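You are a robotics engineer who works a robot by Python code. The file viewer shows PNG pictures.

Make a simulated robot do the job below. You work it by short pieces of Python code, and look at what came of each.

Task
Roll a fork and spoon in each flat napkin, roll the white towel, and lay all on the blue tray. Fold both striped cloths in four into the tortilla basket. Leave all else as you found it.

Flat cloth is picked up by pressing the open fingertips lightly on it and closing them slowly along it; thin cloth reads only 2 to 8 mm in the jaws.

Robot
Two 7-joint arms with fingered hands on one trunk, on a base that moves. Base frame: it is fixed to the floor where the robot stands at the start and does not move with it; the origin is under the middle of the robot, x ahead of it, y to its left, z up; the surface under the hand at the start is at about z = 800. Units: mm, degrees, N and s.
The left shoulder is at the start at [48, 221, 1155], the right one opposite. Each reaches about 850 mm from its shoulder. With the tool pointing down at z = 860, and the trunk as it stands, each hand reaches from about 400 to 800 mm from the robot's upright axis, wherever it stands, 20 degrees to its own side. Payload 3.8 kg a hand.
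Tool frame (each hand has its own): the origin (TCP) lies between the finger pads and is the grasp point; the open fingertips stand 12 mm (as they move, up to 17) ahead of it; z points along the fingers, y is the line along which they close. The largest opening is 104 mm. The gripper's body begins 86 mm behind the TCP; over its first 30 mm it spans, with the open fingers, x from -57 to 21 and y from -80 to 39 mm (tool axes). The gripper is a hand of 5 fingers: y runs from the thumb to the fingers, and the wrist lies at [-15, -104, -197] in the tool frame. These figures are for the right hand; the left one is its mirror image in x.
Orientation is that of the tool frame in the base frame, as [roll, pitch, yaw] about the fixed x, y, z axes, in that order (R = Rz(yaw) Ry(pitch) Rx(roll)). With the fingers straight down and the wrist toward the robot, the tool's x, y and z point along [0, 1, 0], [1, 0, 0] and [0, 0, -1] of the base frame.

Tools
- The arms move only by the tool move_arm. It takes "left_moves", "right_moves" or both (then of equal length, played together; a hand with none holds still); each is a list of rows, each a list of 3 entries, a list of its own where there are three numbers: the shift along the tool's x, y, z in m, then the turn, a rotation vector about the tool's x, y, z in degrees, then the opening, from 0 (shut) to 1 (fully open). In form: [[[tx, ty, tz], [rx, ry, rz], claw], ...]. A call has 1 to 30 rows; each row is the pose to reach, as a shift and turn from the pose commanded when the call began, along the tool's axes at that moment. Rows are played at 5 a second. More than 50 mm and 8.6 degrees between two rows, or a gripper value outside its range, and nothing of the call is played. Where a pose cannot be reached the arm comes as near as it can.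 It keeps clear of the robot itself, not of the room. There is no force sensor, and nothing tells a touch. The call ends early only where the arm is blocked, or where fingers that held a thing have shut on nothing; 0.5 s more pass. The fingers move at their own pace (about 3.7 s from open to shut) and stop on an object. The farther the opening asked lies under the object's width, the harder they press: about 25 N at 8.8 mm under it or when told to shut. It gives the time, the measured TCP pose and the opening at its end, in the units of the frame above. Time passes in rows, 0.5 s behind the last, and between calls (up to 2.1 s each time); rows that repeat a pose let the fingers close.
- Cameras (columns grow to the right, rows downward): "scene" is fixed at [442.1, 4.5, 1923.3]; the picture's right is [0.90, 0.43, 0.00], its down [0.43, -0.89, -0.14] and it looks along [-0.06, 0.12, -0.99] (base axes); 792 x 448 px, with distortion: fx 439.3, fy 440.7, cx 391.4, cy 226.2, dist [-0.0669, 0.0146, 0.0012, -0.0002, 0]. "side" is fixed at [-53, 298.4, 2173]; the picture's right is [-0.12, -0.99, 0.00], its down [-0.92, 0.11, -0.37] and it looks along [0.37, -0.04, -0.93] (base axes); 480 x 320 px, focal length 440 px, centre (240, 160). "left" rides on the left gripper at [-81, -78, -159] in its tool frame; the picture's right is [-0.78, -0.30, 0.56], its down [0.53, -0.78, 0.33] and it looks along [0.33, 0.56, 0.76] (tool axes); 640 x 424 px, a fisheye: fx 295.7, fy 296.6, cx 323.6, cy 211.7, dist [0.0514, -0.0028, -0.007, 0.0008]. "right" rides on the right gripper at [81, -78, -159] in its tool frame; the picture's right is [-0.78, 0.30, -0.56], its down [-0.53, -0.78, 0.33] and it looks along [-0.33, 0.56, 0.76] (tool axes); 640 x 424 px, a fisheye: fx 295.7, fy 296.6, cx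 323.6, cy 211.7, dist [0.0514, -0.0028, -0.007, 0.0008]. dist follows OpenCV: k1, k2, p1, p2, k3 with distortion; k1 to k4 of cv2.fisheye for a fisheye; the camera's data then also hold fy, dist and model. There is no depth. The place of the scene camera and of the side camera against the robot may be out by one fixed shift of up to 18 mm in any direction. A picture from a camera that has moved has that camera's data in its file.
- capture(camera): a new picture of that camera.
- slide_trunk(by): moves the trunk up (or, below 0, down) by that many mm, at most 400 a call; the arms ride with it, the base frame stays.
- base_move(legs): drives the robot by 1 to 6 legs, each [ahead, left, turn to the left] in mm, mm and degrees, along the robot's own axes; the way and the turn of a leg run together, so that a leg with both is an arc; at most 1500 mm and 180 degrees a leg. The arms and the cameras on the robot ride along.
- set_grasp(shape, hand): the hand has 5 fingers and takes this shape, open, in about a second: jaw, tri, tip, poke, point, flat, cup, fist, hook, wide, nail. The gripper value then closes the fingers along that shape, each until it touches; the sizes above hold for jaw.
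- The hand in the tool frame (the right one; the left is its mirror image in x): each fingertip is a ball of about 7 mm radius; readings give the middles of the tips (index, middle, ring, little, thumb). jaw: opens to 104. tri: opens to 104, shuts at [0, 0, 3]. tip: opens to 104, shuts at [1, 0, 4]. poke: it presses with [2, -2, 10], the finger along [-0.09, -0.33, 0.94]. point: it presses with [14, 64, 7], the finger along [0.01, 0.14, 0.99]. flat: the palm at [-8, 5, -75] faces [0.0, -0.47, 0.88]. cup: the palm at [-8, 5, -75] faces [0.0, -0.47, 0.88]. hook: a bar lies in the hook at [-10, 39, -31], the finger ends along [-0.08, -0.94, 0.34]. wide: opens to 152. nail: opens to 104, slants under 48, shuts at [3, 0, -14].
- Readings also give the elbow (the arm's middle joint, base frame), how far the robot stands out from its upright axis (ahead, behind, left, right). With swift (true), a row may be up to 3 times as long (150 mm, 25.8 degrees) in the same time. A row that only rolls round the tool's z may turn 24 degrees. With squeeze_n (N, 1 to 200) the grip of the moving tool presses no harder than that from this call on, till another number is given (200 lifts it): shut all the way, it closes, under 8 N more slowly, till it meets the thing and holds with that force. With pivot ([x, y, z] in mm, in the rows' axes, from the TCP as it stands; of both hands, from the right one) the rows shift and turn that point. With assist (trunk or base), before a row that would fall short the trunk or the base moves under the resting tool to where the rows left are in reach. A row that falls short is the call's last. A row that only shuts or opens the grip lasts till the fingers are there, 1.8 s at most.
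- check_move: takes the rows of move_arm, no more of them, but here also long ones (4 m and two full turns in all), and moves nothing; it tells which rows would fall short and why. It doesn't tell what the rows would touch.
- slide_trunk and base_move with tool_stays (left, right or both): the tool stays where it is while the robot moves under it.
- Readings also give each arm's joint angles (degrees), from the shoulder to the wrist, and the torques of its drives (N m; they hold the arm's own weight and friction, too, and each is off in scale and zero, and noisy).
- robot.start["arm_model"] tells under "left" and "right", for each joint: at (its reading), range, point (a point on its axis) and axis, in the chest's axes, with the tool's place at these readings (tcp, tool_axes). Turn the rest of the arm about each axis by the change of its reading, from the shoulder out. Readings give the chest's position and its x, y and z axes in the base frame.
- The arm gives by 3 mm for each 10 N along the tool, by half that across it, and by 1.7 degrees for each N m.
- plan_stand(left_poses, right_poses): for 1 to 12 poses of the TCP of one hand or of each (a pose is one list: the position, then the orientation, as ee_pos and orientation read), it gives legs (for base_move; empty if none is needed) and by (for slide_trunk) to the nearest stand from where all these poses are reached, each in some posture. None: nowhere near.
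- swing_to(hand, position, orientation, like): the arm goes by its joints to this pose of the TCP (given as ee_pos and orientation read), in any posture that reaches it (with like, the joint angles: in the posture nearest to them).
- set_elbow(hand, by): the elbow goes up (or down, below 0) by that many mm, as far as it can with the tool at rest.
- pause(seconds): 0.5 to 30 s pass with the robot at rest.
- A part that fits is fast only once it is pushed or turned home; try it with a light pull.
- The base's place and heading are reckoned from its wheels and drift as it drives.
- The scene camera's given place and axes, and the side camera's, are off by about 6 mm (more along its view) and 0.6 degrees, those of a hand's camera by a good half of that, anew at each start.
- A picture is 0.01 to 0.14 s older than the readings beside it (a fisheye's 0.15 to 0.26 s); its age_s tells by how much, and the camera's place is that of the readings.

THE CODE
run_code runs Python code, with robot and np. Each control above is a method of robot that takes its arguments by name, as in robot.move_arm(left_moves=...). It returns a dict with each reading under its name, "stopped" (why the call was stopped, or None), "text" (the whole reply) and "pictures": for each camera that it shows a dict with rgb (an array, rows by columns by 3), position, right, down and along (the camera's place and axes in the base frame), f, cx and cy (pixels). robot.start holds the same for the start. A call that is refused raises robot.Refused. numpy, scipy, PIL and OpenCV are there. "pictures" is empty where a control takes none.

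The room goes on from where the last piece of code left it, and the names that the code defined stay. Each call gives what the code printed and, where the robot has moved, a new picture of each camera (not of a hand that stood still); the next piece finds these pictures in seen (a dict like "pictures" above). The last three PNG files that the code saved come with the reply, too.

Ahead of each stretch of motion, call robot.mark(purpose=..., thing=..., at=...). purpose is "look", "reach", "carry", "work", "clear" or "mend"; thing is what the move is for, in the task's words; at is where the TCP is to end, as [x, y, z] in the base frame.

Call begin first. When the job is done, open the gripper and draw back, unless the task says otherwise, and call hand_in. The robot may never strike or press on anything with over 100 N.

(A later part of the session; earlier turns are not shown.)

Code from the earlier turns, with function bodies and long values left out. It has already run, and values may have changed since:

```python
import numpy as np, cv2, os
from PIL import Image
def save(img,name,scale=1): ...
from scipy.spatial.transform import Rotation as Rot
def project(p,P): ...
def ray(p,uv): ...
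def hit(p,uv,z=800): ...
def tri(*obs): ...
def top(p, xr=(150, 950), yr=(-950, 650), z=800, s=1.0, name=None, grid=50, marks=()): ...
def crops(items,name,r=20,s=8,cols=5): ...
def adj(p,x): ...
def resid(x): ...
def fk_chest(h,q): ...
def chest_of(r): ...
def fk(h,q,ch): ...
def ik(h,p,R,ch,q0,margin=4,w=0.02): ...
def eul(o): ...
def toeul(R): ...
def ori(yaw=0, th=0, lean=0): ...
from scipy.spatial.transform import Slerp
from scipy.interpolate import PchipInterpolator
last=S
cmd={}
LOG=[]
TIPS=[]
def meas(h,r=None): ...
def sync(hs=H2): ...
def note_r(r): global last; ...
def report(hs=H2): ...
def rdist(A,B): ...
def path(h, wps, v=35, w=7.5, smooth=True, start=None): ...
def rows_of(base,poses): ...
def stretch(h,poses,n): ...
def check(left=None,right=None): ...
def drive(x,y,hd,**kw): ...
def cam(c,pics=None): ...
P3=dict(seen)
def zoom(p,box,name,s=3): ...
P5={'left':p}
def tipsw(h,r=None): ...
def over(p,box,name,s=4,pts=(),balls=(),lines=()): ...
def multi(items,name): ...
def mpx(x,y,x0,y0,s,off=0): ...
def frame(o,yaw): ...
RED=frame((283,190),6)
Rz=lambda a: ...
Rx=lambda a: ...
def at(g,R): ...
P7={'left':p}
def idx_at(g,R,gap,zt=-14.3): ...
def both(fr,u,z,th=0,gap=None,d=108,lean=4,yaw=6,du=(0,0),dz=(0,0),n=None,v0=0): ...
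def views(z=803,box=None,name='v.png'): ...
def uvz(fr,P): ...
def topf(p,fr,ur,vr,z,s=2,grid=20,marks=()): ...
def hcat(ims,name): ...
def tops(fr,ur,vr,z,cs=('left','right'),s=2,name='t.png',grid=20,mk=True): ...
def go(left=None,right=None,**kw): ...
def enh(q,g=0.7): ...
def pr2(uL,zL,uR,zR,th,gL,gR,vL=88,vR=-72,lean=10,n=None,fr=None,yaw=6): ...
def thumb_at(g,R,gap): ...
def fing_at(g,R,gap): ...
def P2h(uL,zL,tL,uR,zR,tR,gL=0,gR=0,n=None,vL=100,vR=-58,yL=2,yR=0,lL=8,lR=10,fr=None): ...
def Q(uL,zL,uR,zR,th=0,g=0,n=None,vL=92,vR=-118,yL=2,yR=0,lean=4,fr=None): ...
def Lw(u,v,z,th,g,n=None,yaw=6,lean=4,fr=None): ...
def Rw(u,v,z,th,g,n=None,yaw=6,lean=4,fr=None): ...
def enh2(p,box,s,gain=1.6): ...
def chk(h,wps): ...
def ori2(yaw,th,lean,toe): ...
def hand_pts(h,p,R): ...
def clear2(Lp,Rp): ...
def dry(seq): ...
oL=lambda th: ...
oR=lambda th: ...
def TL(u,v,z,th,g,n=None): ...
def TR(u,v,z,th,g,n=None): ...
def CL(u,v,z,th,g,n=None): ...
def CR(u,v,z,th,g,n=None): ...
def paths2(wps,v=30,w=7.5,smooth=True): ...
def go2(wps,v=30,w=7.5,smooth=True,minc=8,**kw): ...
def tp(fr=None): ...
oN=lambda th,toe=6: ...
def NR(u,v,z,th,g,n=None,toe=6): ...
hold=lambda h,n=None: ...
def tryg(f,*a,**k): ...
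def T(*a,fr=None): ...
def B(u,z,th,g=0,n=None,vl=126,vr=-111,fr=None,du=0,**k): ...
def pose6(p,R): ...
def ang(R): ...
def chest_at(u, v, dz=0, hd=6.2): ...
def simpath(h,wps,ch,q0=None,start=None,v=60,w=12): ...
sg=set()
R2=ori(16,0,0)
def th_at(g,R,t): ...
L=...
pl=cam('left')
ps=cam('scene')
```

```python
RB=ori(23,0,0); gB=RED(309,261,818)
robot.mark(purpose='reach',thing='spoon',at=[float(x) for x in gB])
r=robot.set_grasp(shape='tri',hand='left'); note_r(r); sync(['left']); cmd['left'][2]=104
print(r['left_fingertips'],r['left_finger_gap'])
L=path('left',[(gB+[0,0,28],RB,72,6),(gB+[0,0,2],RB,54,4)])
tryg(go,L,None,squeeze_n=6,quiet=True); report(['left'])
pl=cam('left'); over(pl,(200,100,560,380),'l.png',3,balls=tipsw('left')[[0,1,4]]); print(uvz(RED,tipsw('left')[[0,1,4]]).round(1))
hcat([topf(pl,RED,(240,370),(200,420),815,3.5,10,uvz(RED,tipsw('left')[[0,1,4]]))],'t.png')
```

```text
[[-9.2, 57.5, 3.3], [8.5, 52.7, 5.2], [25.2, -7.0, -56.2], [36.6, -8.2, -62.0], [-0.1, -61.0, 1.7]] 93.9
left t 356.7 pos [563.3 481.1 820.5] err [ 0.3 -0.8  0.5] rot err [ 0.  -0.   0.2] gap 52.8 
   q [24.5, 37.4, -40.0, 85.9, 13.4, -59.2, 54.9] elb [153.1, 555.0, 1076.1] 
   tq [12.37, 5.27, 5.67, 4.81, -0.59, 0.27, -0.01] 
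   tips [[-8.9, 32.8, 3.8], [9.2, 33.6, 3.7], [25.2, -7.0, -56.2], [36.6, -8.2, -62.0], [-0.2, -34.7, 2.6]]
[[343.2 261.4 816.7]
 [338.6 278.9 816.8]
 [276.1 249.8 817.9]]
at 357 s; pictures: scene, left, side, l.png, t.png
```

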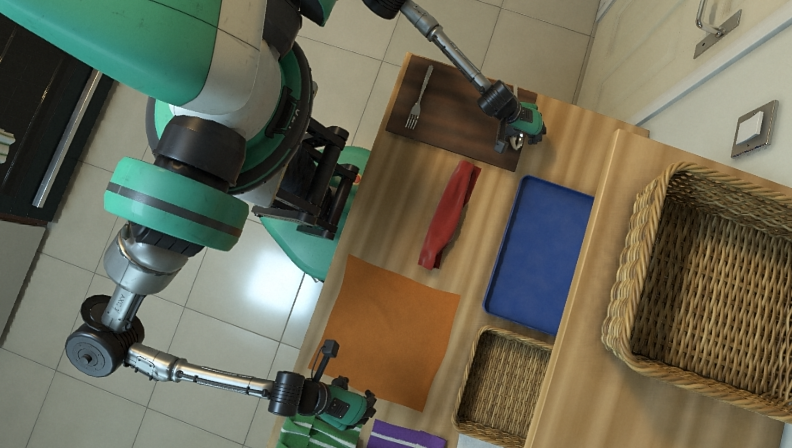

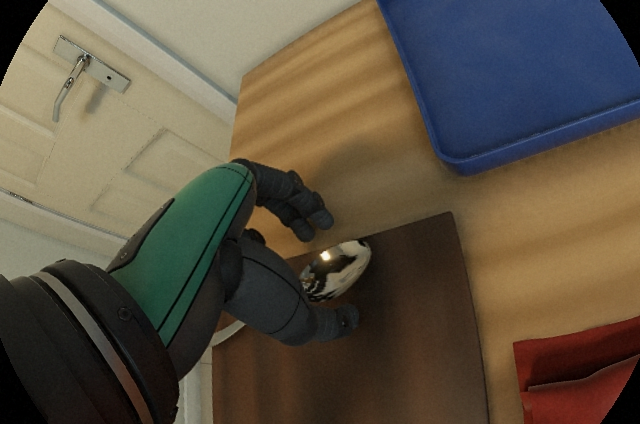

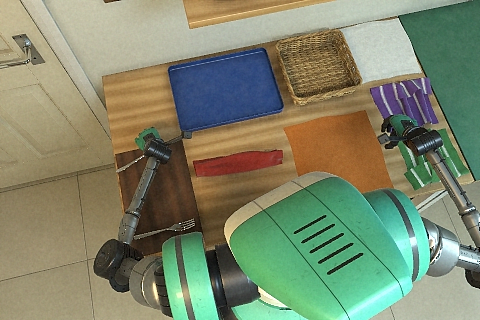

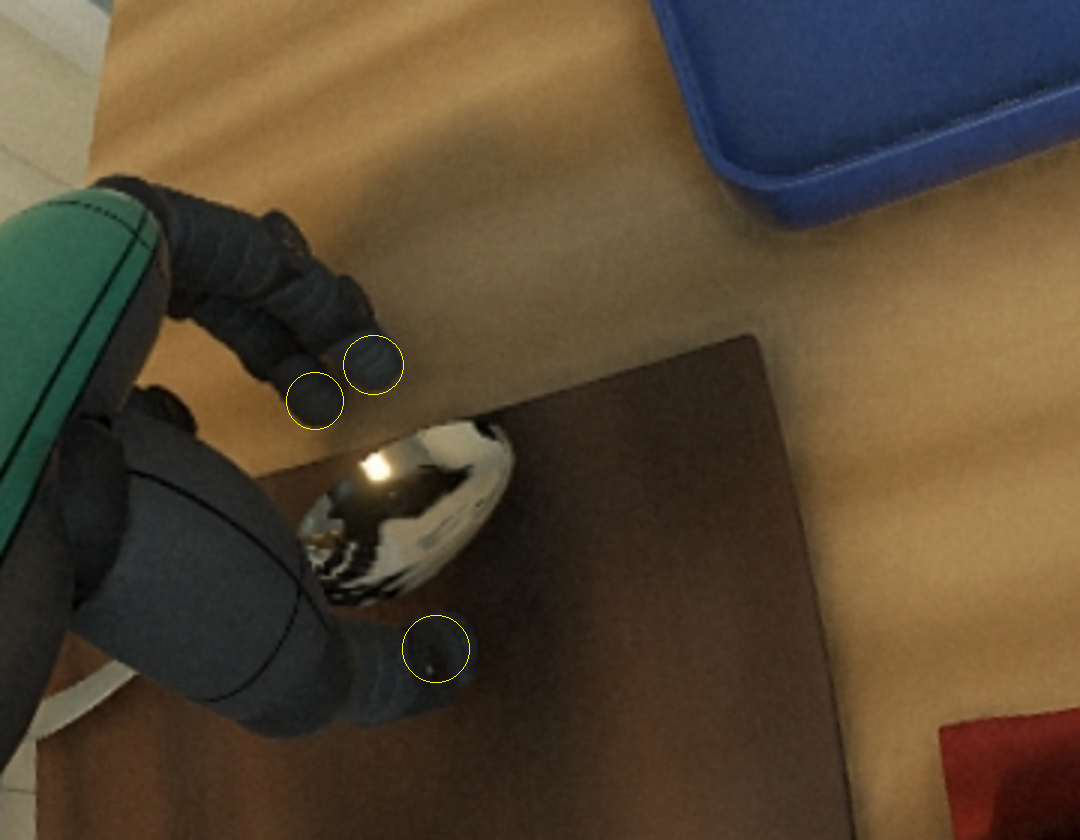

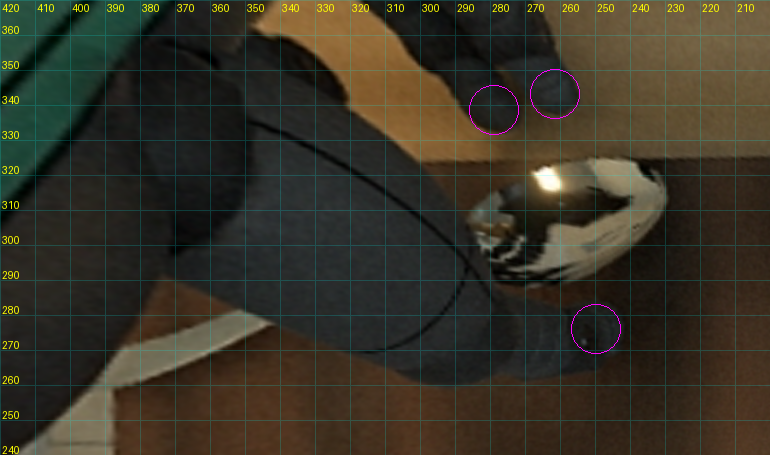

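```python
RB=ori(23,-1,0); gB=RED(308,260.5,816.8)
robot.mark(purpose='reach',thing='spoon',at=[float(x) for x in gB])
L=path('left',[(gB,RB,46,2),(None,None,20,5),(None,None,20,3)])
tryg(go,L,None,squeeze_n=6,quiet=True); report(['left'])
if 25<last['left_finger_gap']<44:
    robot.mark(purpose='carry',thing='spoon',at=[float(x) for x in gB+[0,0,30]])
    L=path('left',[(gB+[0,0,6],RB,20,1),(gB+[0,0,30],RB,20,3)])
    tryg(go,L,None,squeeze_n=7,quiet=True); report(['left'])
```

```text
left t 359.2 pos [562.4 480.5 817.3] err [ 0.3 -0.8  0.5] rot err [ 0.  -0.1  0.2] gap 25.8 
   q [24.8, 37.1, -40.1, 85.1, 14.4, -59.3, 54.2] elb [155.0, 554.0, 1076.0] 
   tq [11.82, 4.68, 5.02, 4.34, -0.4, 0.21, -0.04] 
   tips [[-9.5, 18.1, 3.3], [8.8, 19.9, 2.9], [24.6, -5.1, -61.5], [37.4, -7.6, -66.4], [-0.3, -17.0, 1.4]]
t: 360.4
left_ee_pos: [562.0, 481.2, 846.8]
left_orientation: [-179.1, 0.0, 113.3]
left_finger_gap: 19.0
left_shape: tri
left_fingertips: [[-8.4, 16.4, 4.3], [9.1, 18.0, 3.9], [24.9, -7.2, -57.2], [35.2, -8.5, -63.0], [0.3, -16.1, 2.3]]
left_joint angles: [25.3, 38.9, -38.7, 89.7, 16.3, -63.4, 53.4]
left_joint torques: [12.8, 4.53, 5.63, 4.4, -0.46, 0.24, -0.05]
left_elbow: [153.9, 562.2, 1082.1]
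right_ee_pos: [458.7, -234.3, 949.4]
right_orientation: [-179.9, -4.3, 82.0]
right_finger_gap: 39.5
right_shape: jaw
right_fingertips: [[5.7, 26.9, 3.9], [-11.3, 27.0, 4.2], [-28.0, 28.1, 0.1], [-41.8, 29.8, -12.4], [-0.2, -28.5, 2.2]]
right_joint angles: [-45.1, 52.7, 34.8, 123.9, 46.8, -54.6, 28.9]
right_joint torques: [0.37, 10.45, 8.68, 1.53, -0.41, 0.25, -0.01]
right_elbow: [28.0, -310.9, 1161.2]
left joints allow a turn about the tool's z of: [110.0, -110.0]
trunk travel left (down, up): [-363.0, 94.0]
robot x, y, heading: [60.5, 158.3, 6.2]
stands out: [590.0, 370.0, 470.0, 530.0]
chest position: [39.4, 156.7, 1292.2]
chest axes: [[0.9938, 0.1087, -0.0246], [-0.1087, 0.9941, 0.0], [0.0245, 0.0027, 0.9997]]
stopped in row 4 (left hand): the held thing left the tool; the commanded pose is now the measured one
STOPPED stopped in row 4 (left hand): the held thing left the tool; the commanded pose is now the measured one
left t 360.4 pos [562.  481.2 846.8] err [-0.1 -0.1  0. ] rot err [ 0.  -0.1  0.3] gap 19.0 
   q [25.3, 38.9, -38.7, 89.7, 16.3, -63.4, 53.4] elb [153.9, 562.2, 1082.1] 
   tq [12.8, 4.53, 5.63, 4.4, -0.46, 0.24, -0.05] 
   tips [[-8.4, 16.4, 4.3], [9.1, 18.0, 3.9], [24.9, -7.2, -57.2], [35.2, -8.5, -63.0], [0.3, -16.1, 2.3]]
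EXC stopped: stopped in row 4 (left hand): the held thing left the tool; the commanded pose is now the measured one
STOPPED stopped in row 4 (left hand): the held thing left the tool; the commanded pose is now the measured one
left t 360.4 pos [562.  481.2 846.8] err [0. 0. 0.] rot err [0. 0. 0.] gap 19.0 
   q [25.3, 38.9, -38.7, 89.7, 16.3, -63.4, 53.4] elb [153.9, 562.2, 1082.1] 
   tq [12.8, 4.53, 5.63, 4.4, -0.46, 0.24, -0.05] 
   tips [[-8.4, 16.4, 4.3], [9.1, 18.0, 3.9], [24.9, -7.2, -57.2], [35.2, -8.5, -63.0], [0.3, -16.1, 2.3]]
at 360 s; pictures: scene, left, side
```

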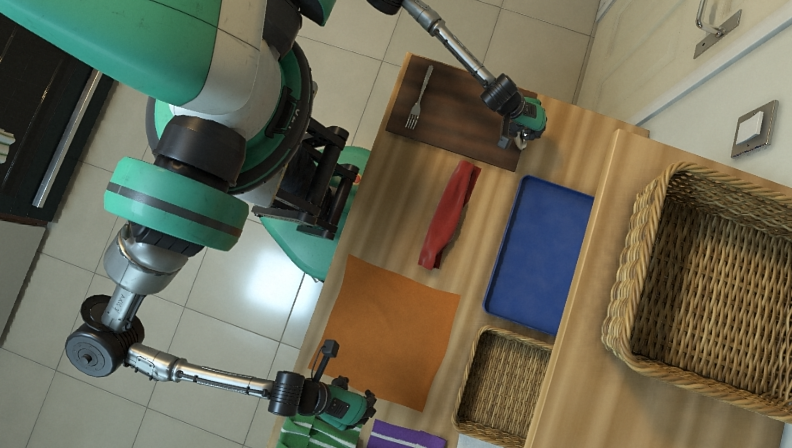

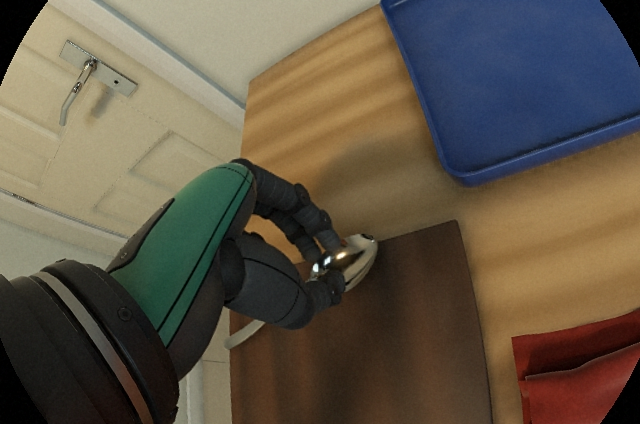

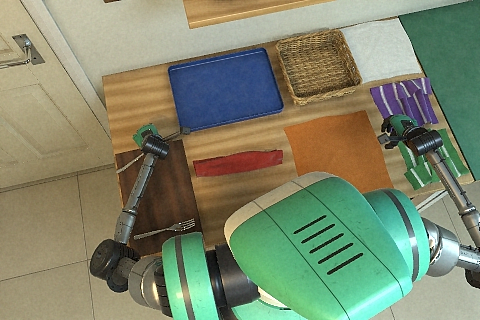

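```python
ims=[]
for n in ['P3','P5','P6','P7','P8']:
    q=globals()[n]; print(n,type(q),list(q.keys())[:6] if isinstance(q,dict) else '')
    p=q['left'] if 'left' in q else q
    if 'rgb' in p:
        print(uvz(RED,p['position']).round(0)); ims.append(Image.fromarray(p['rgb'][130:380,200:500]).resize((600,500),Image.BICUBIC))
hcat(ims[:3],'a.png'); hcat(ims[3:],'b.png')
```

```text
P3 <class 'dict'> ['scene', 'right', 'left', 'side']
[120. 198. 973.]
P5 <class 'dict'> ['left']
[121. 220. 979.]
P6 <class 'dict'> ['left']
[ 128.  213. 1016.]
P7 <class 'dict'> ['left']
[ 36. 191. 988.]
P8 <class 'dict'> ['left']
[ 56. 212. 984.]
at 360 s; pictures: a.png, b.png
```

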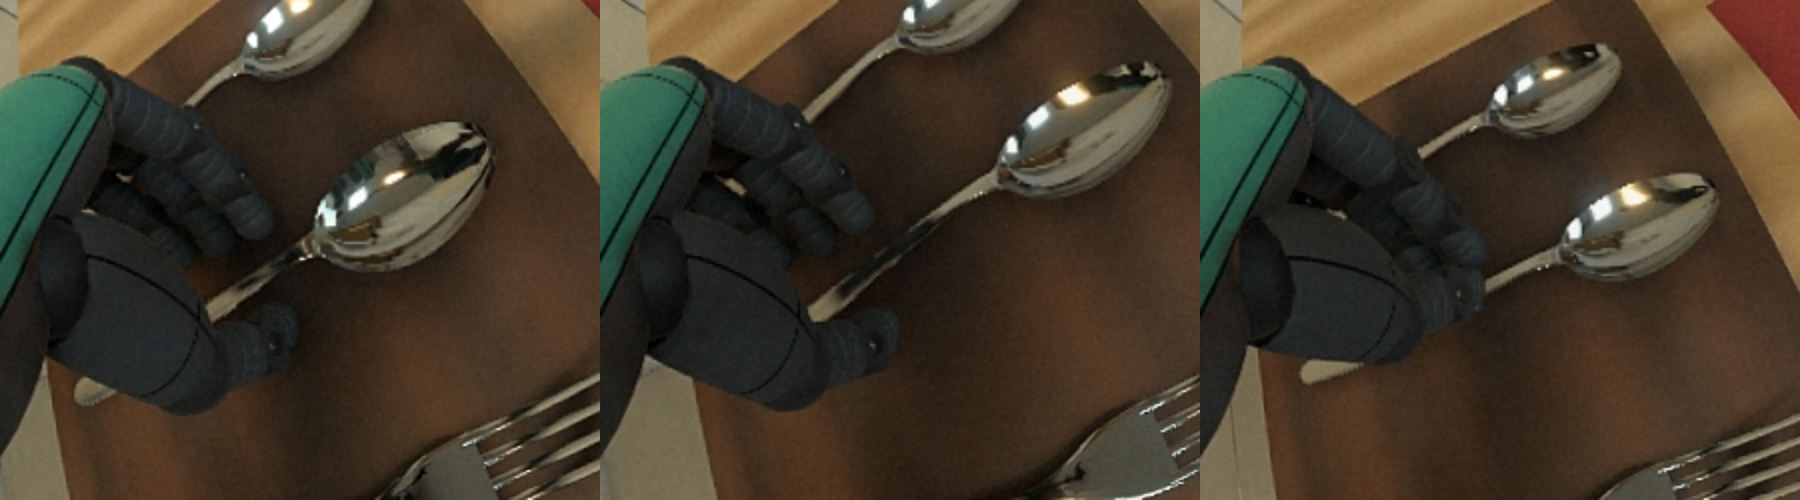

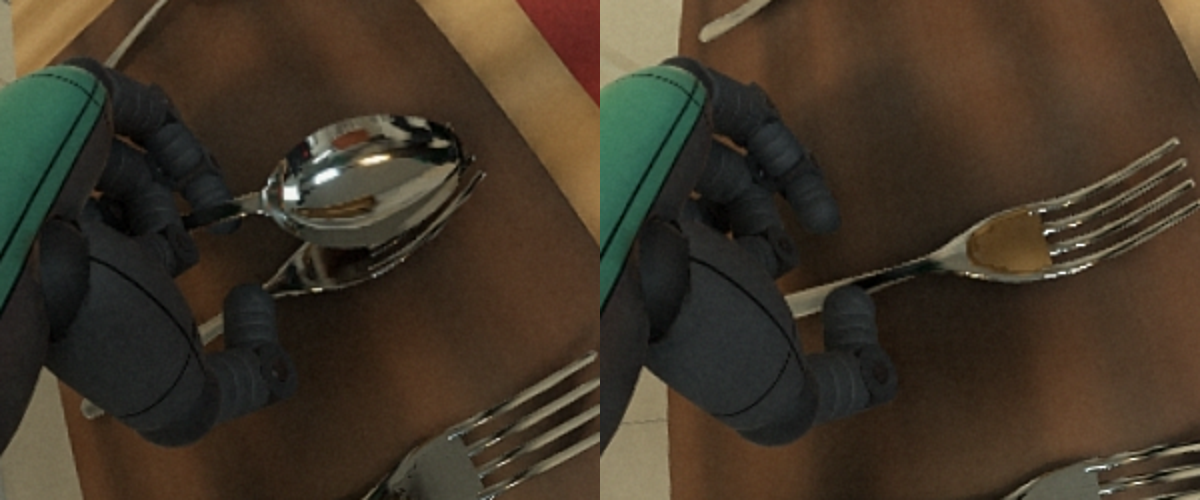

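```python
r7=[r for r in LOG if abs(r['t']-37.0)<.05][0]; p7,R7=meas('left',r7); q=P7['left']
for dz in (18,22,26,30):
    X=hit(q,(334,231.5),p7[2]+dz); Tt=hit(q,(432,208),p7[2]+dz); print(dz,(R7.T@(X-p7)).round(1),(R7.T@(Tt-p7)).round(1),np.linalg.norm(X-Tt).round(1))
pl=cam('left'); ps=cam('scene')
hcat([topf(pl,RED,(240,350),(200,430),811,3.3,10),topf(ps,RED,(240,350),(200,430),811,3.3,10)],'t.png')
# neck profile of spoon 1 from P3 and P5
for a,b in (((200+315/2,130+247/2),(200+(998-600)/2,130+181/2)),):
    print(T((P3['left'],a),(P5['left'],b)))
```

```text
18 [-22.3   7.8 -18. ] [-77.3 -12.7 -18. ] 58.6
22 [-24.    5.3 -22. ] [-77.4 -14.6 -22. ] 57.0
26 [-25.8   2.9 -26. ] [-77.5 -16.4 -26. ] 55.3
30 [-27.5   0.4 -30. ] [-77.7 -18.3 -30. ] 53.6
(array([173.1, 238.6, 866.2]), array([3., 3.]))
at 360 s; pictures: t.png
```

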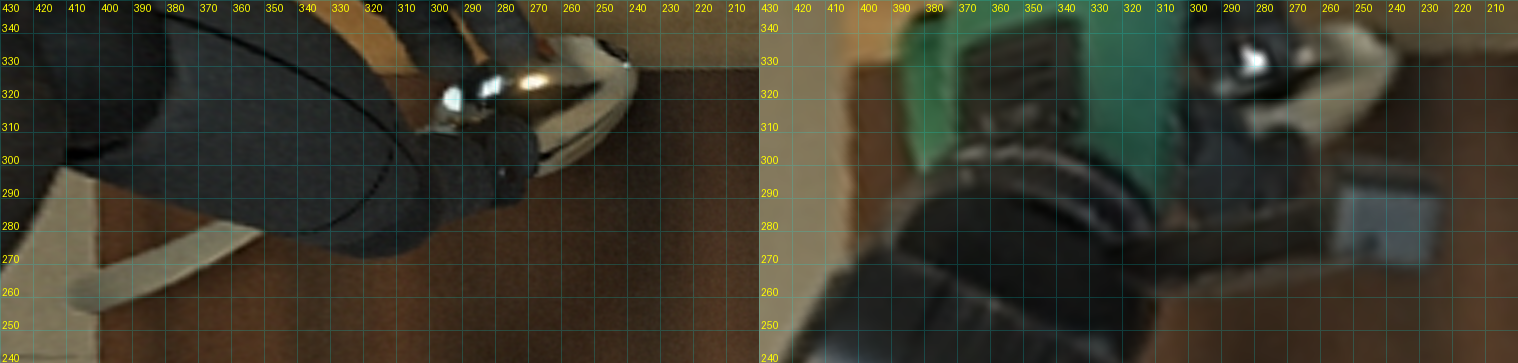

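```python
RS=ori(41,0,3); gS=RED(300.5,305.7,816)
robot.mark(purpose='mend',thing='spoon',at=[float(x) for x in at(gS,RS)])
r=robot.set_grasp(shape='nail',hand='left'); note_r(r); sync(['left']); cmd['left'][2]=104
L=path('left',[(at(gS+[0,0,42],RS),RS,46,9),(at(gS+[0,0,20],RS),RS,22,5)])
tryg(go,L,None,squeeze_n=5,quiet=True); report(['left'])
pl=cam('left'); over(pl,(200,100,560,380),'l.png',3,balls=tipsw('left')[[0,4]]); print(uvz(RED,tipsw('left')[[0,4]]).round(1))
hcat([topf(pl,RED,(240,370),(200,420),812,4,10,uvz(RED,tipsw('left')[[0,4]]))],'t.png')
```

```text
left t 364.6 pos [549.9 528.  821.7] err [0.1 0.1 0.2] rot err [-0.1  0.1 -0. ] gap 25.1 
   q [20.5, 37.7, -33.6, 86.3, 9.0, -64.8, 68.3] elb [139.2, 557.0, 1071.9] 
   tq [11.52, 5.33, 5.32, 4.68, -0.61, 0.26, -0.01] 
   tips [[-2.1, 19.4, -13.7], [8.6, -3.3, -47.5], [24.9, -6.9, -54.9], [35.9, -7.7, -62.1], [-1.2, -20.2, -15.4]]
[[317.5 318.3 835.5]
 [284.5 296.4 837.2]]
at 365 s; pictures: scene, left, side, l.png, t.png
```

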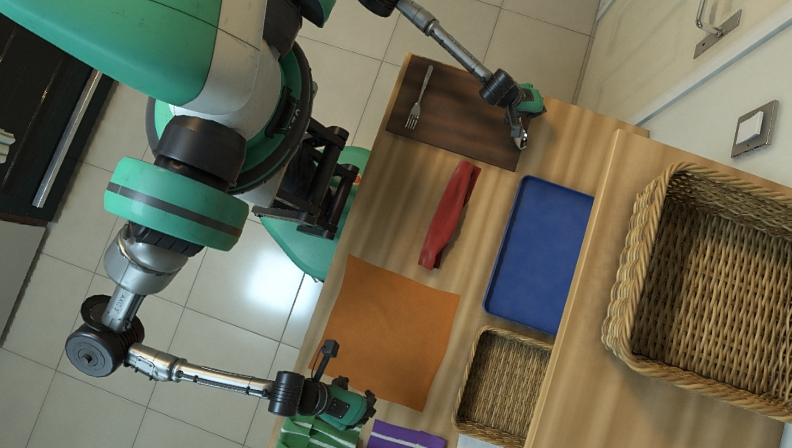

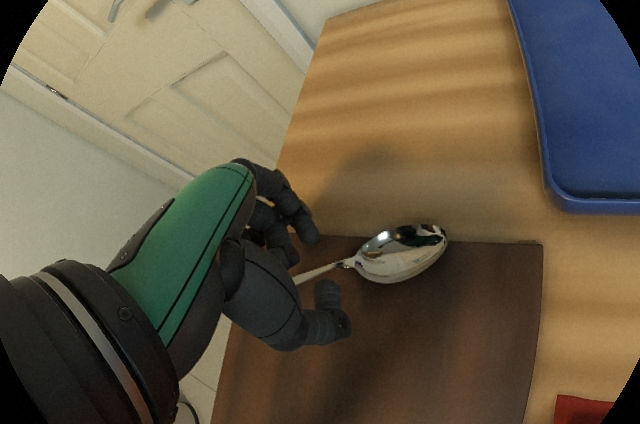

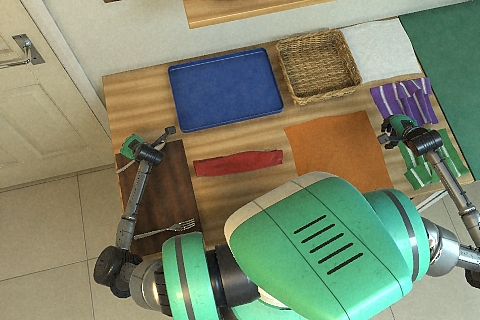

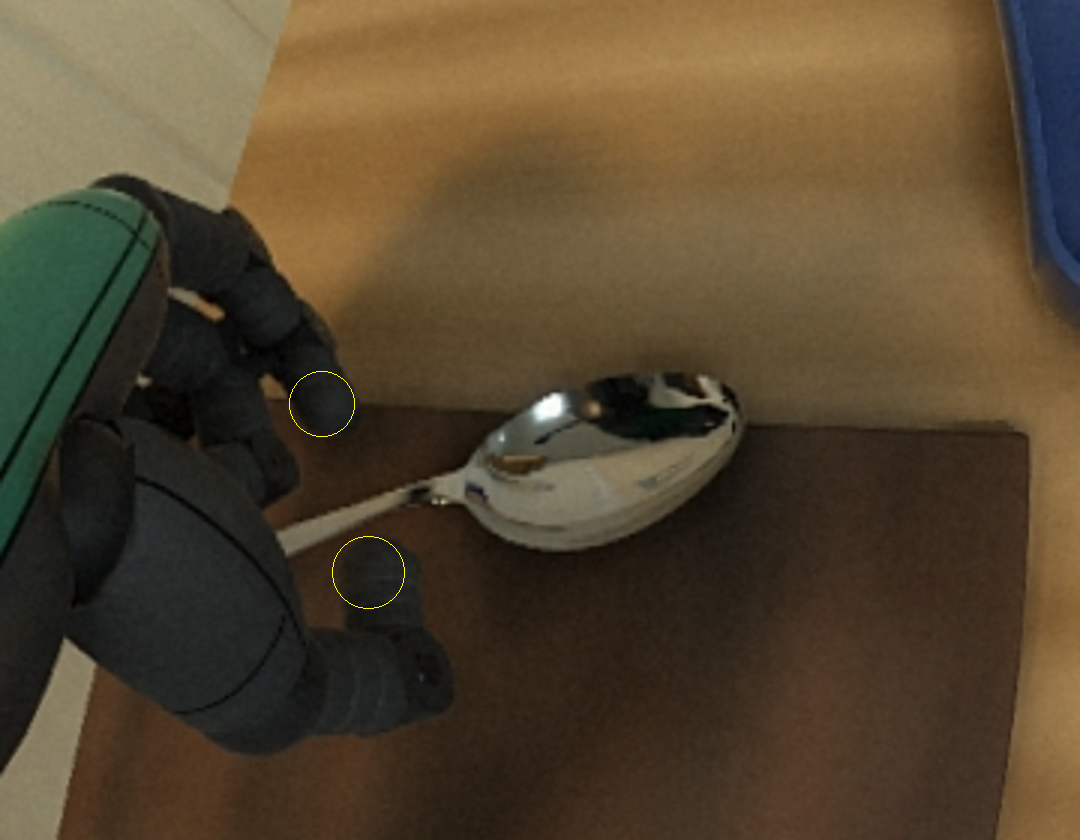

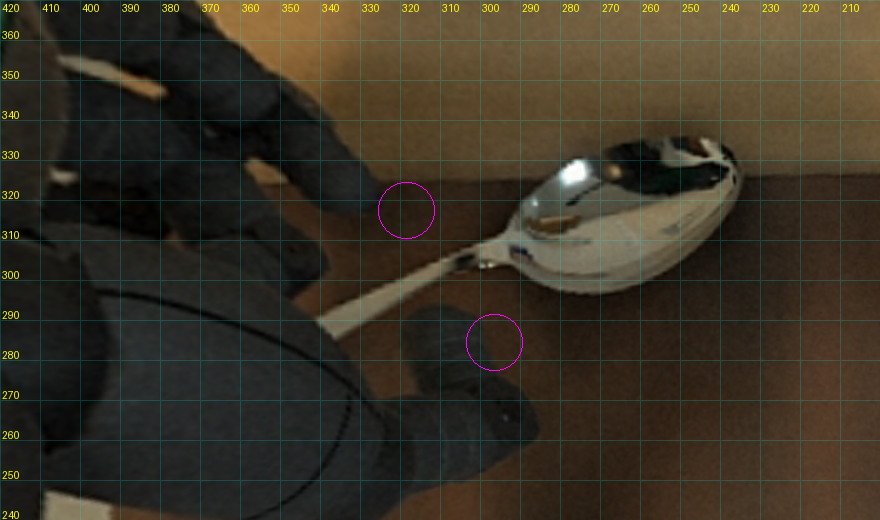

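```python
gS=RED(302.5,305,815.3)
robot.mark(purpose='reach',thing='spoon',at=[float(x) for x in at(gS,RS)])
L=path('left',[(at(gS+[0,0,6],RS),RS,21,2),(at(gS,RS),RS,19,2),(None,None,0,6),(None,None,0,3)])
tryg(go,L,None,squeeze_n=5,quiet=True); report(['left'])
robot.mark(purpose='carry',thing='spoon',at=[float(x) for x in at(gS+[0,0,18],RS)])
L=path('left',[(at(gS+[0,0,18],RS),RS,0,4)])
tryg(go,L,None,quiet=True); report(['left'])
```

```text
left t 369.0 pos [551.4 527.2 800.8] err [-0.4 -0.2  0. ] rot err [-0.1  0.1 -0.1] gap 0.0 
   q [20.6, 35.8, -34.4, 82.2, 7.3, -61.8, 68.8] elb [142.0, 548.0, 1067.0] 
   tq [12.05, 5.56, 5.09, 4.68, -0.62, 0.23, 0.01] 
   tips [[-4.1, 5.2, -15.0], [7.7, -2.2, -57.3], [25.0, -5.4, -64.4], [37.4, -5.8, -69.1], [-2.2, -6.1, -16.6]]
left t 370.3 pos [551.3 527.8 819.4] err [-0.5  0.4  0.6] rot err [ 0.  -0.  -0.1] gap 0.0 
   q [20.6, 37.1, -33.4, 85.6, 8.6, -64.4, 68.0] elb [140.1, 553.9, 1070.2] 
   tq [11.71, 5.84, 5.34, 4.96, -0.55, 0.19, -0.05] 
   tips [[-4.0, 5.7, -14.2], [8.3, -3.5, -53.8], [25.1, -6.6, -61.3], [35.8, -7.7, -67.2], [-2.2, -6.1, -16.6]]
at 370 s; pictures: scene, left, side
```

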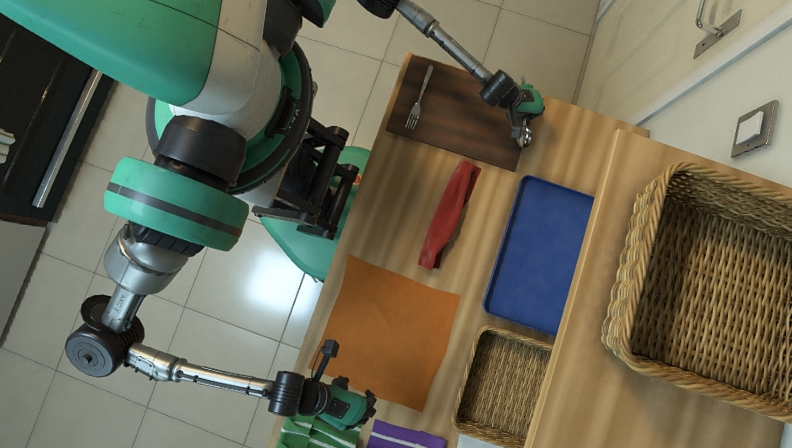

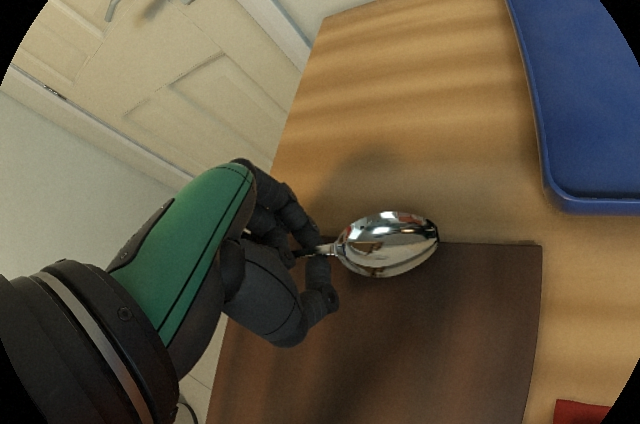

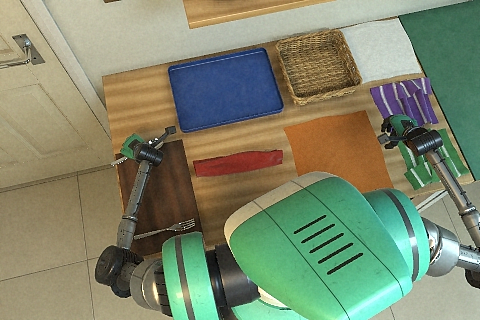

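```python
pl=cam('left'); ps=cam('scene'); pd=cam('side'); over(pl,(200,100,560,380),'l.png',3,balls=tipsw('left')[[0,4]])
multi([(ps,(490,70,560,170),8),(pd,(100,120,200,185),8)],'m.png'); print(uvz(RED,tipsw('left')[[0,4]]).round(1))
```

```text
[[308.7 308.5 833.8]
 [297.9 303.3 836.1]]
at 370 s; pictures: l.png, m.png
```

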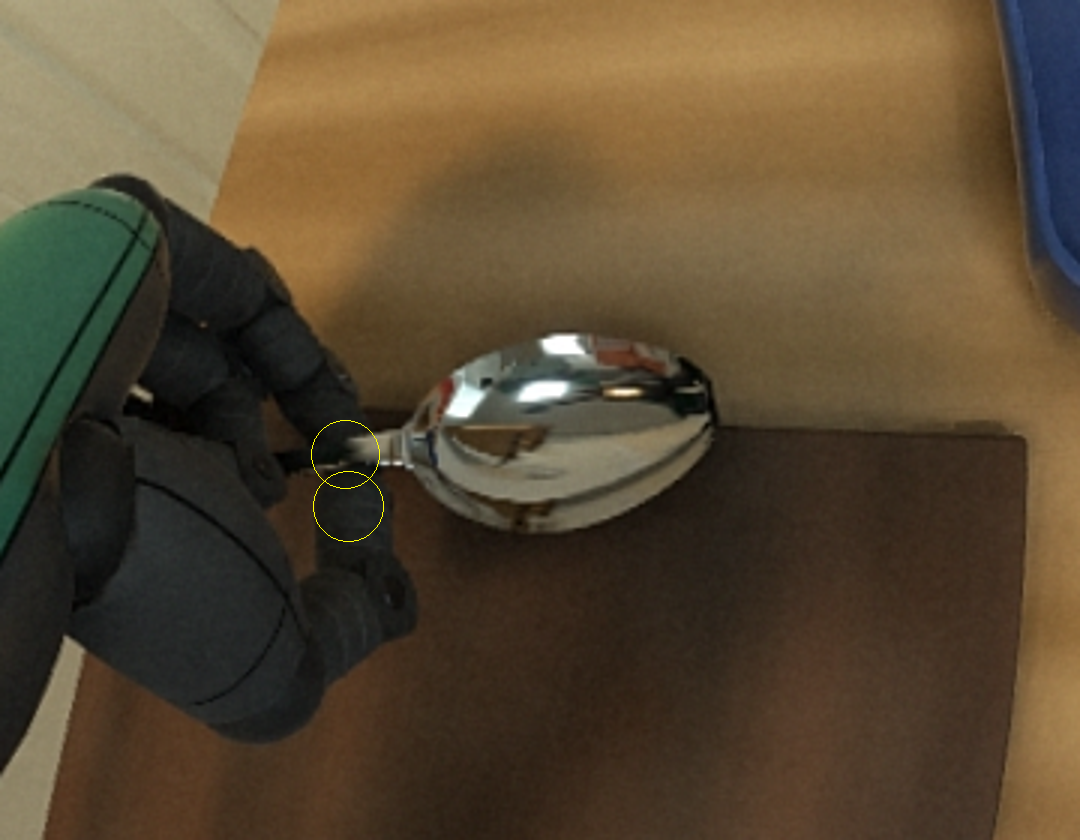

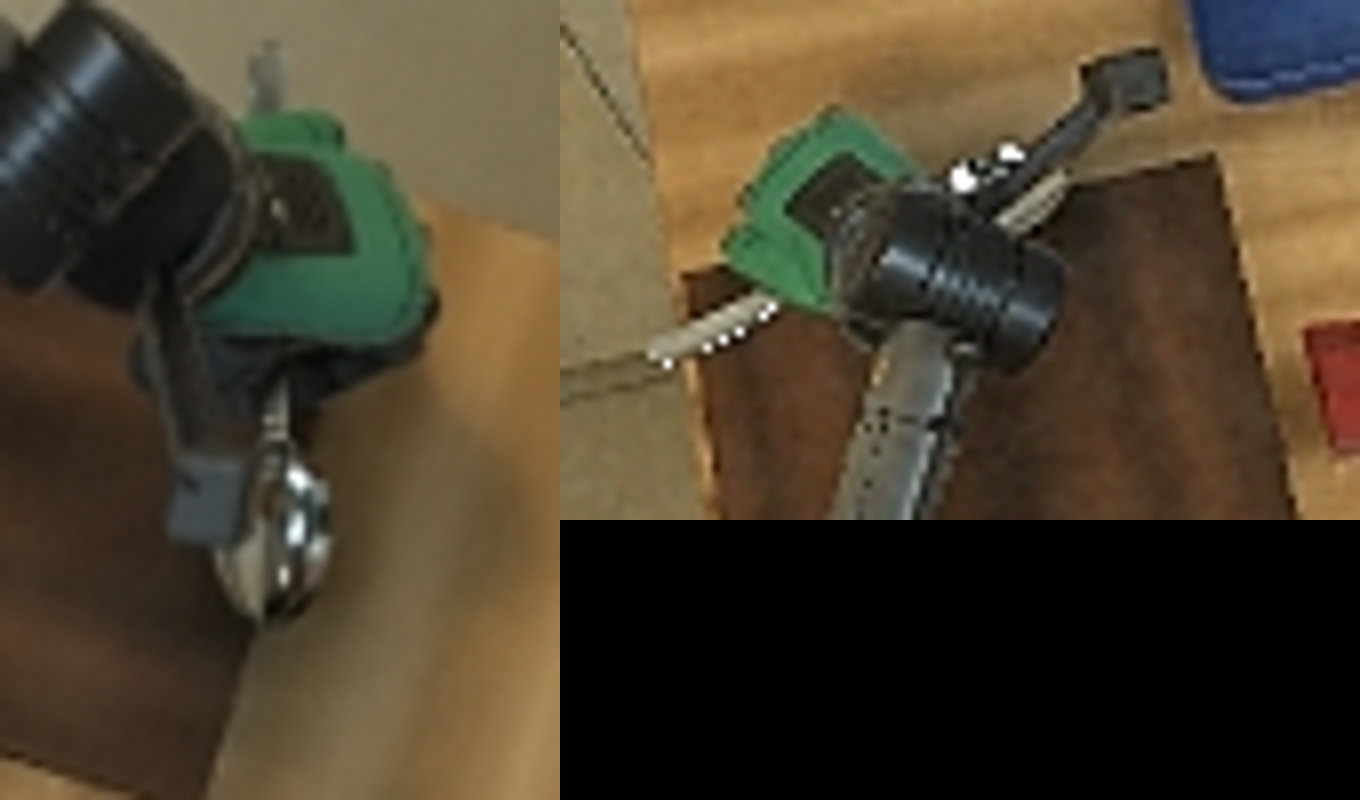

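```python
print('end',T((ps,(523.4,75.6)),(pd,(111.3,164.8))))
print('tip',T((ps,(524.4,147.8)),(pl,(439,236.7))))
print('junc',T((ps,(524.4,124.6)),(pl,(336.7,249.3))))
for z in (805,815,825,835,845): print(z,uvz(RED,hit(pl,(336.7,249.3),z)).round(1),uvz(RED,hit(pl,(439,236.7),z)).round(1), 'w',np.linalg.norm(hit(pl,(388,211),z)-hit(pl,(382,277.7),z)).round(1))
```

```text
end (array([274.7, 417.6, 846. ]), array([1.3, 1.3]))
tip (array([336.9, 243.8, 803.6]), array([6., 6.]))
junc (array([319.4, 306.8, 810.3]), array([3.3, 3.3]))
805 [317.3 310.8 805. ] [331.  240.5 805. ] w 45.3
815 [315.2 304.7 815. ] [328.1 238.3 815. ] w 42.7
825 [313.1 298.6 825. ] [325.2 236.2 825. ] w 40.2
835 [311.  292.5 835. ] [322.4 234.1 835. ] w 37.6
845 [308.9 286.4 845. ] [319.5 231.9 845. ] w 35.0
at 370 s; pictures: none, as the robot has not moved
```

```python
def ease(h,keys,n,gap=None):
    # keys: list of (p,R); smooth-step timing along a spline
    K=[(cmd[h][0],cmd[h][1])]+list(keys); PP=np.array([k[0] for k in K]); s=np.r_[0,np.cumsum(np.linalg.norm(np.diff(PP,axis=0),axis=1)+1e-3)]
    t=np.arange(1,n+1)/n; e=(1-np.cos(np.pi*t))/2*s[-1]; e=np.clip(e,0,s[-1])
    P=PchipInterpolator(s,PP)(e); Rs=Slerp(s,Rot.from_matrix([k[1] for k in K]))(e).as_matrix()
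    g=cmd[h][2] if gap is None else gap
    return [[P[i],Rs[i],g] for i in range(n)]
RP=ori(25,0,4); gH=RED(157,-150,862)
robot.mark(purpose='carry',thing='spoon',at=[float(x) for x in at(RED(82,-342,816),RP)])
L=ease('left',[(at(RED(275,270,865),ori(39,0,4)),ori(39,0,4)),(at(RED(190,80,878),ori(32,0,4)),ori(32,0,4)),(at(gH+[0,0,8],RP),RP)],24)
ok=tryg(go,L,None,quiet=True); report(['left'])
b=RED(-300,-200,0); print(b)
if ok: drive(b[0],b[1],6.2)
print(uvz(RED,tipsw('left')[[0,4]]).round(1))
```

```text
left t 375.6 pos [455.   60.  855.8] err [-0.5  0.6  0.4] rot err [ 0.  -0.   0.1] gap 0.0 
   q [31.5, -5.5, -73.5, 81.7, -9.9, -93.0, 91.6] elb [211.9, 342.2, 1046.9] 
   tq [10.35, -6.73, 3.4, 5.34, -0.73, 0.04, -0.02] 
   tips [[-4.0, 5.7, -14.2], [8.3, -3.5, -53.8], [25.1, -6.6, -61.3], [36.7, -6.6, -67.1], [-2.2, -6.1, -16.6]]
[  5.54912404 -40.26291805   0.        ]
base [2.7, -40.8, 6.3] None
[[  86.2 -340.6  870.4]
 [  74.4 -342.6  872.6]]
at 378 s; pictures: scene, right, left, side
```

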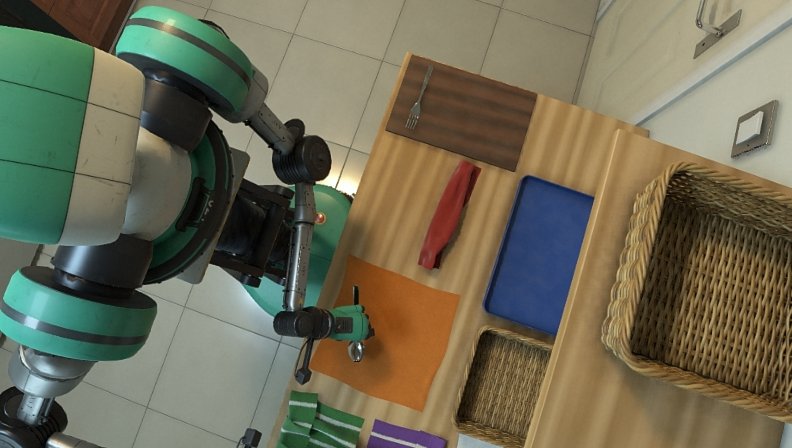

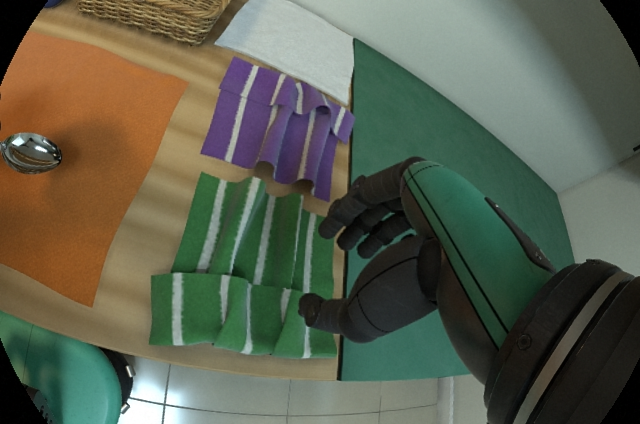

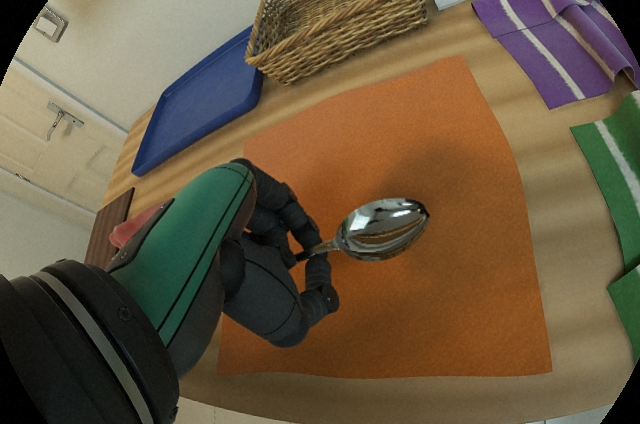

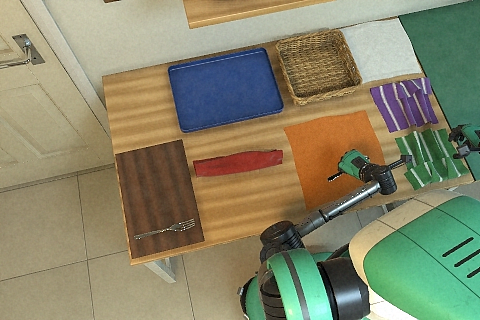

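```python
pl=cam('left'); ps=cam('scene'); pd=cam('side'); pr=cam('right'); STR0=pr
multi([(ps,(320,270,400,380),7),(pl,(290,170,450,290),4.5)],'m.png')
multi([(pr,(0,100,120,200),5),(pd,(315,135,385,195),8)],'m2.png')
hcat([topf(ps,RED,(-20,200),(-480,-170),865,2.2,20),topf(pl,RED,(-20,200),(-480,-170),865,2.2,20)],'t.png')
```

```text
at 378 s; pictures: m.png, m2.png, t.png
```

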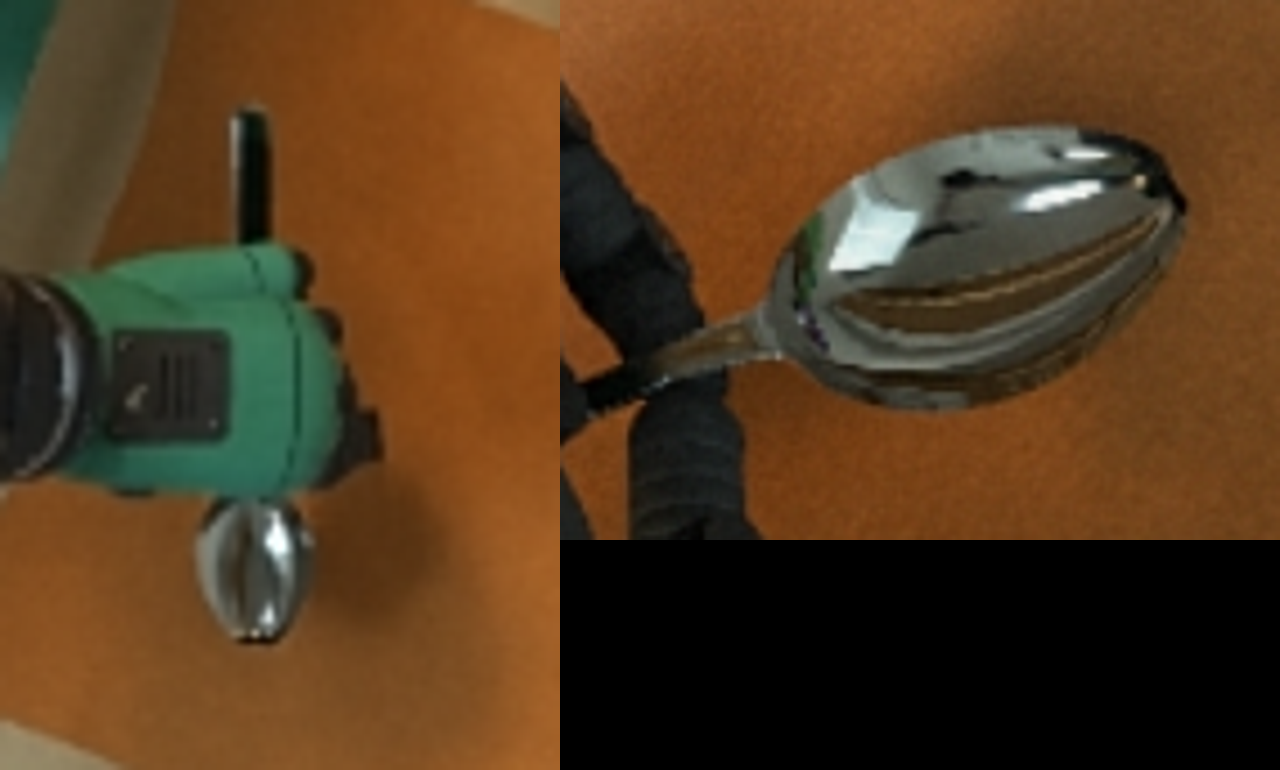

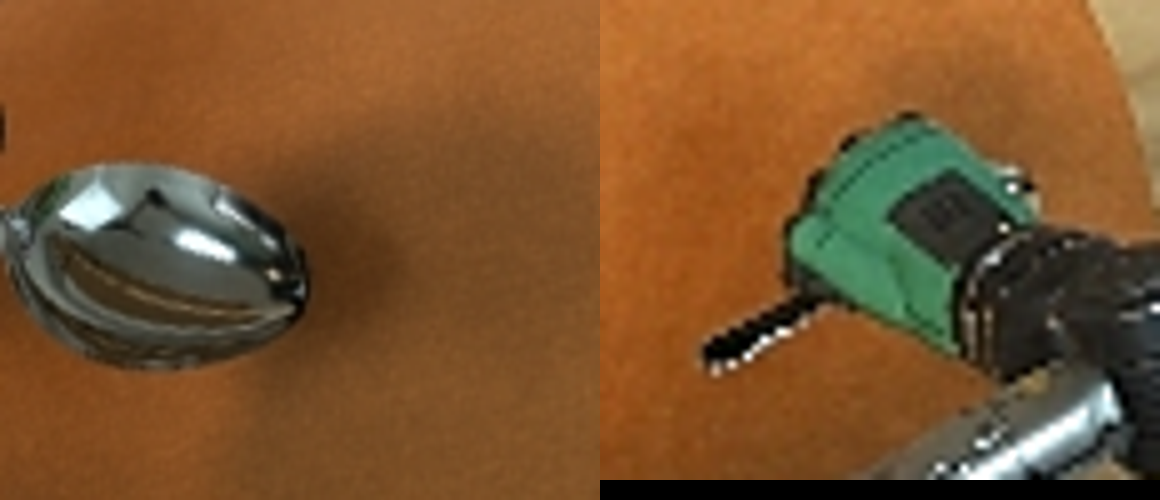

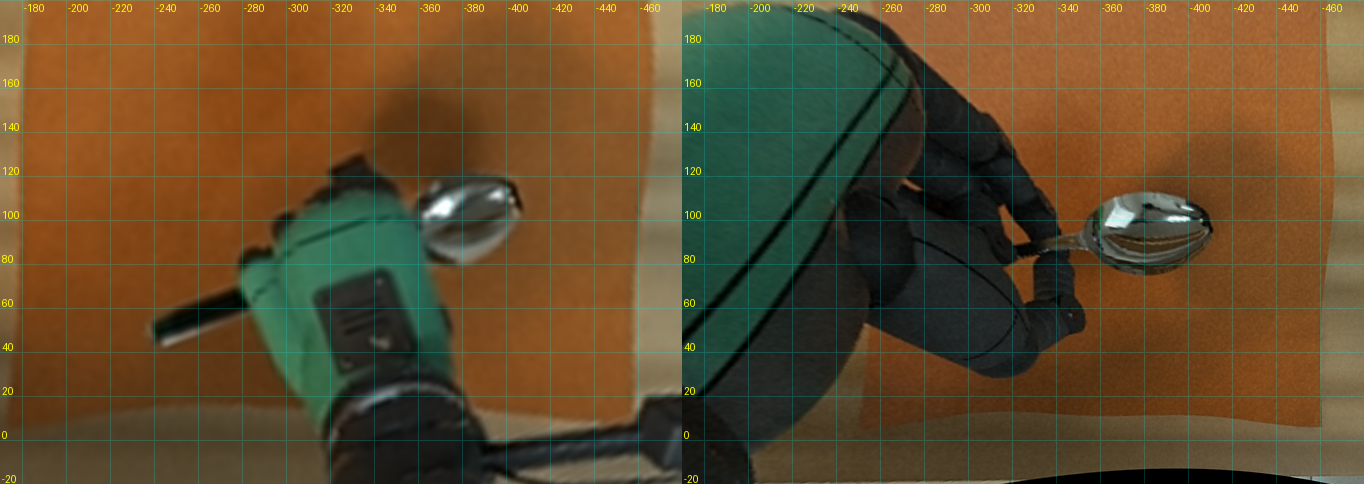

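```python
print('tip',T((ps,(320+258/7,270+643/7)),(pl,(290+(1186-560)/4.5,170+205/4.5)),(pr,(309/5,100+283/5))))
print('tip2',T((pl,(290+(1186-560)/4.5,170+205/4.5)),(pr,(309/5,100+283/5))))
print('junc',T((pl,(290+(770-560)/4.5,170+330/4.5)),(pr,(10/5,100+225/5))))
print('end',T((ps,(320+250/7,270+105/7)),(pd,(315+(700-600)/8,135+362/8))))
hcat([topf(ps,RED,(-40,340),(-500,-150),802,1.4,20),topf(pl,RED,(-40,340),(-500,-150),802,1.4,20),topf(pr,RED,(-40,340),(-500,-150),802,1.4,20)],'t.png')
```

```text
tip (array([ 109.5, -408. ,  849.1]), array([2.7, 7.3, 5.2]))
tip2 (array([ 103.7, -410.8,  859.2]), array([5.9, 5.9]))
junc (array([  85.9, -362.8,  884.5]), array([3.1, 3.1]))
end (array([  51.3, -237.7,  899.6]), array([0., 0.]))
at 378 s; pictures: t.png
```

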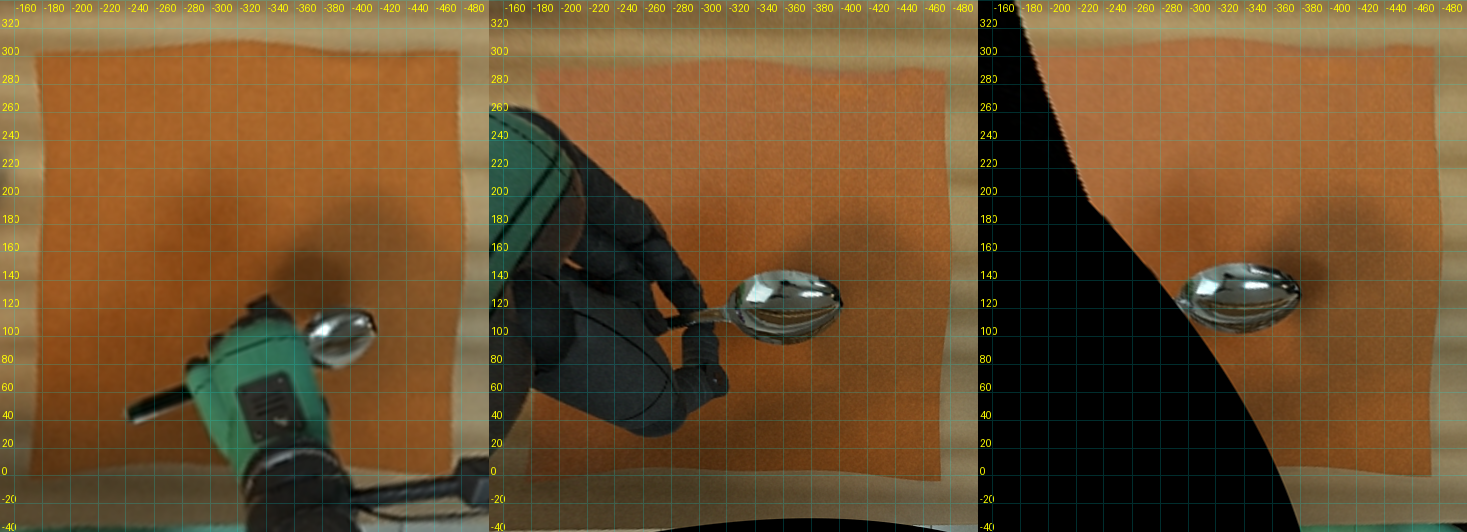

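```python
RP=ori(7,0,6); gP=RED(78,-343,809)
robot.mark(purpose='carry',thing='spoon',at=[float(x) for x in at(gP,RP)])
L=ease('left',[(at(RED(77,-343,848),ori(12,0,6)),ori(12,0,6)),(at(RED(76,-343,830),RP),RP),(at(gP,RP),RP)],11)
tryg(go,L,None,quiet=True); report(['left'])
```

```text
left t 380.8 pos [ 397.9 -141.2  794.7] err [0.1 0.4 0.3] rot err [-0.1  0.1  0.1] gap 0.0 
   q [33.2, 1.5, -80.1, 79.1, -4.4, -72.3, 85.3] elb [158.2, 178.0, 1046.1] 
   tq [10.14, -4.83, 4.02, 5.54, -0.82, 0.05, 0.01] 
   tips [[-4.0, 5.7, -14.2], [8.3, -3.5, -53.8], [25.1, -6.6, -61.3], [36.7, -6.6, -67.1], [-2.2, -6.1, -16.6]]
at 381 s; pictures: scene, left, side
```

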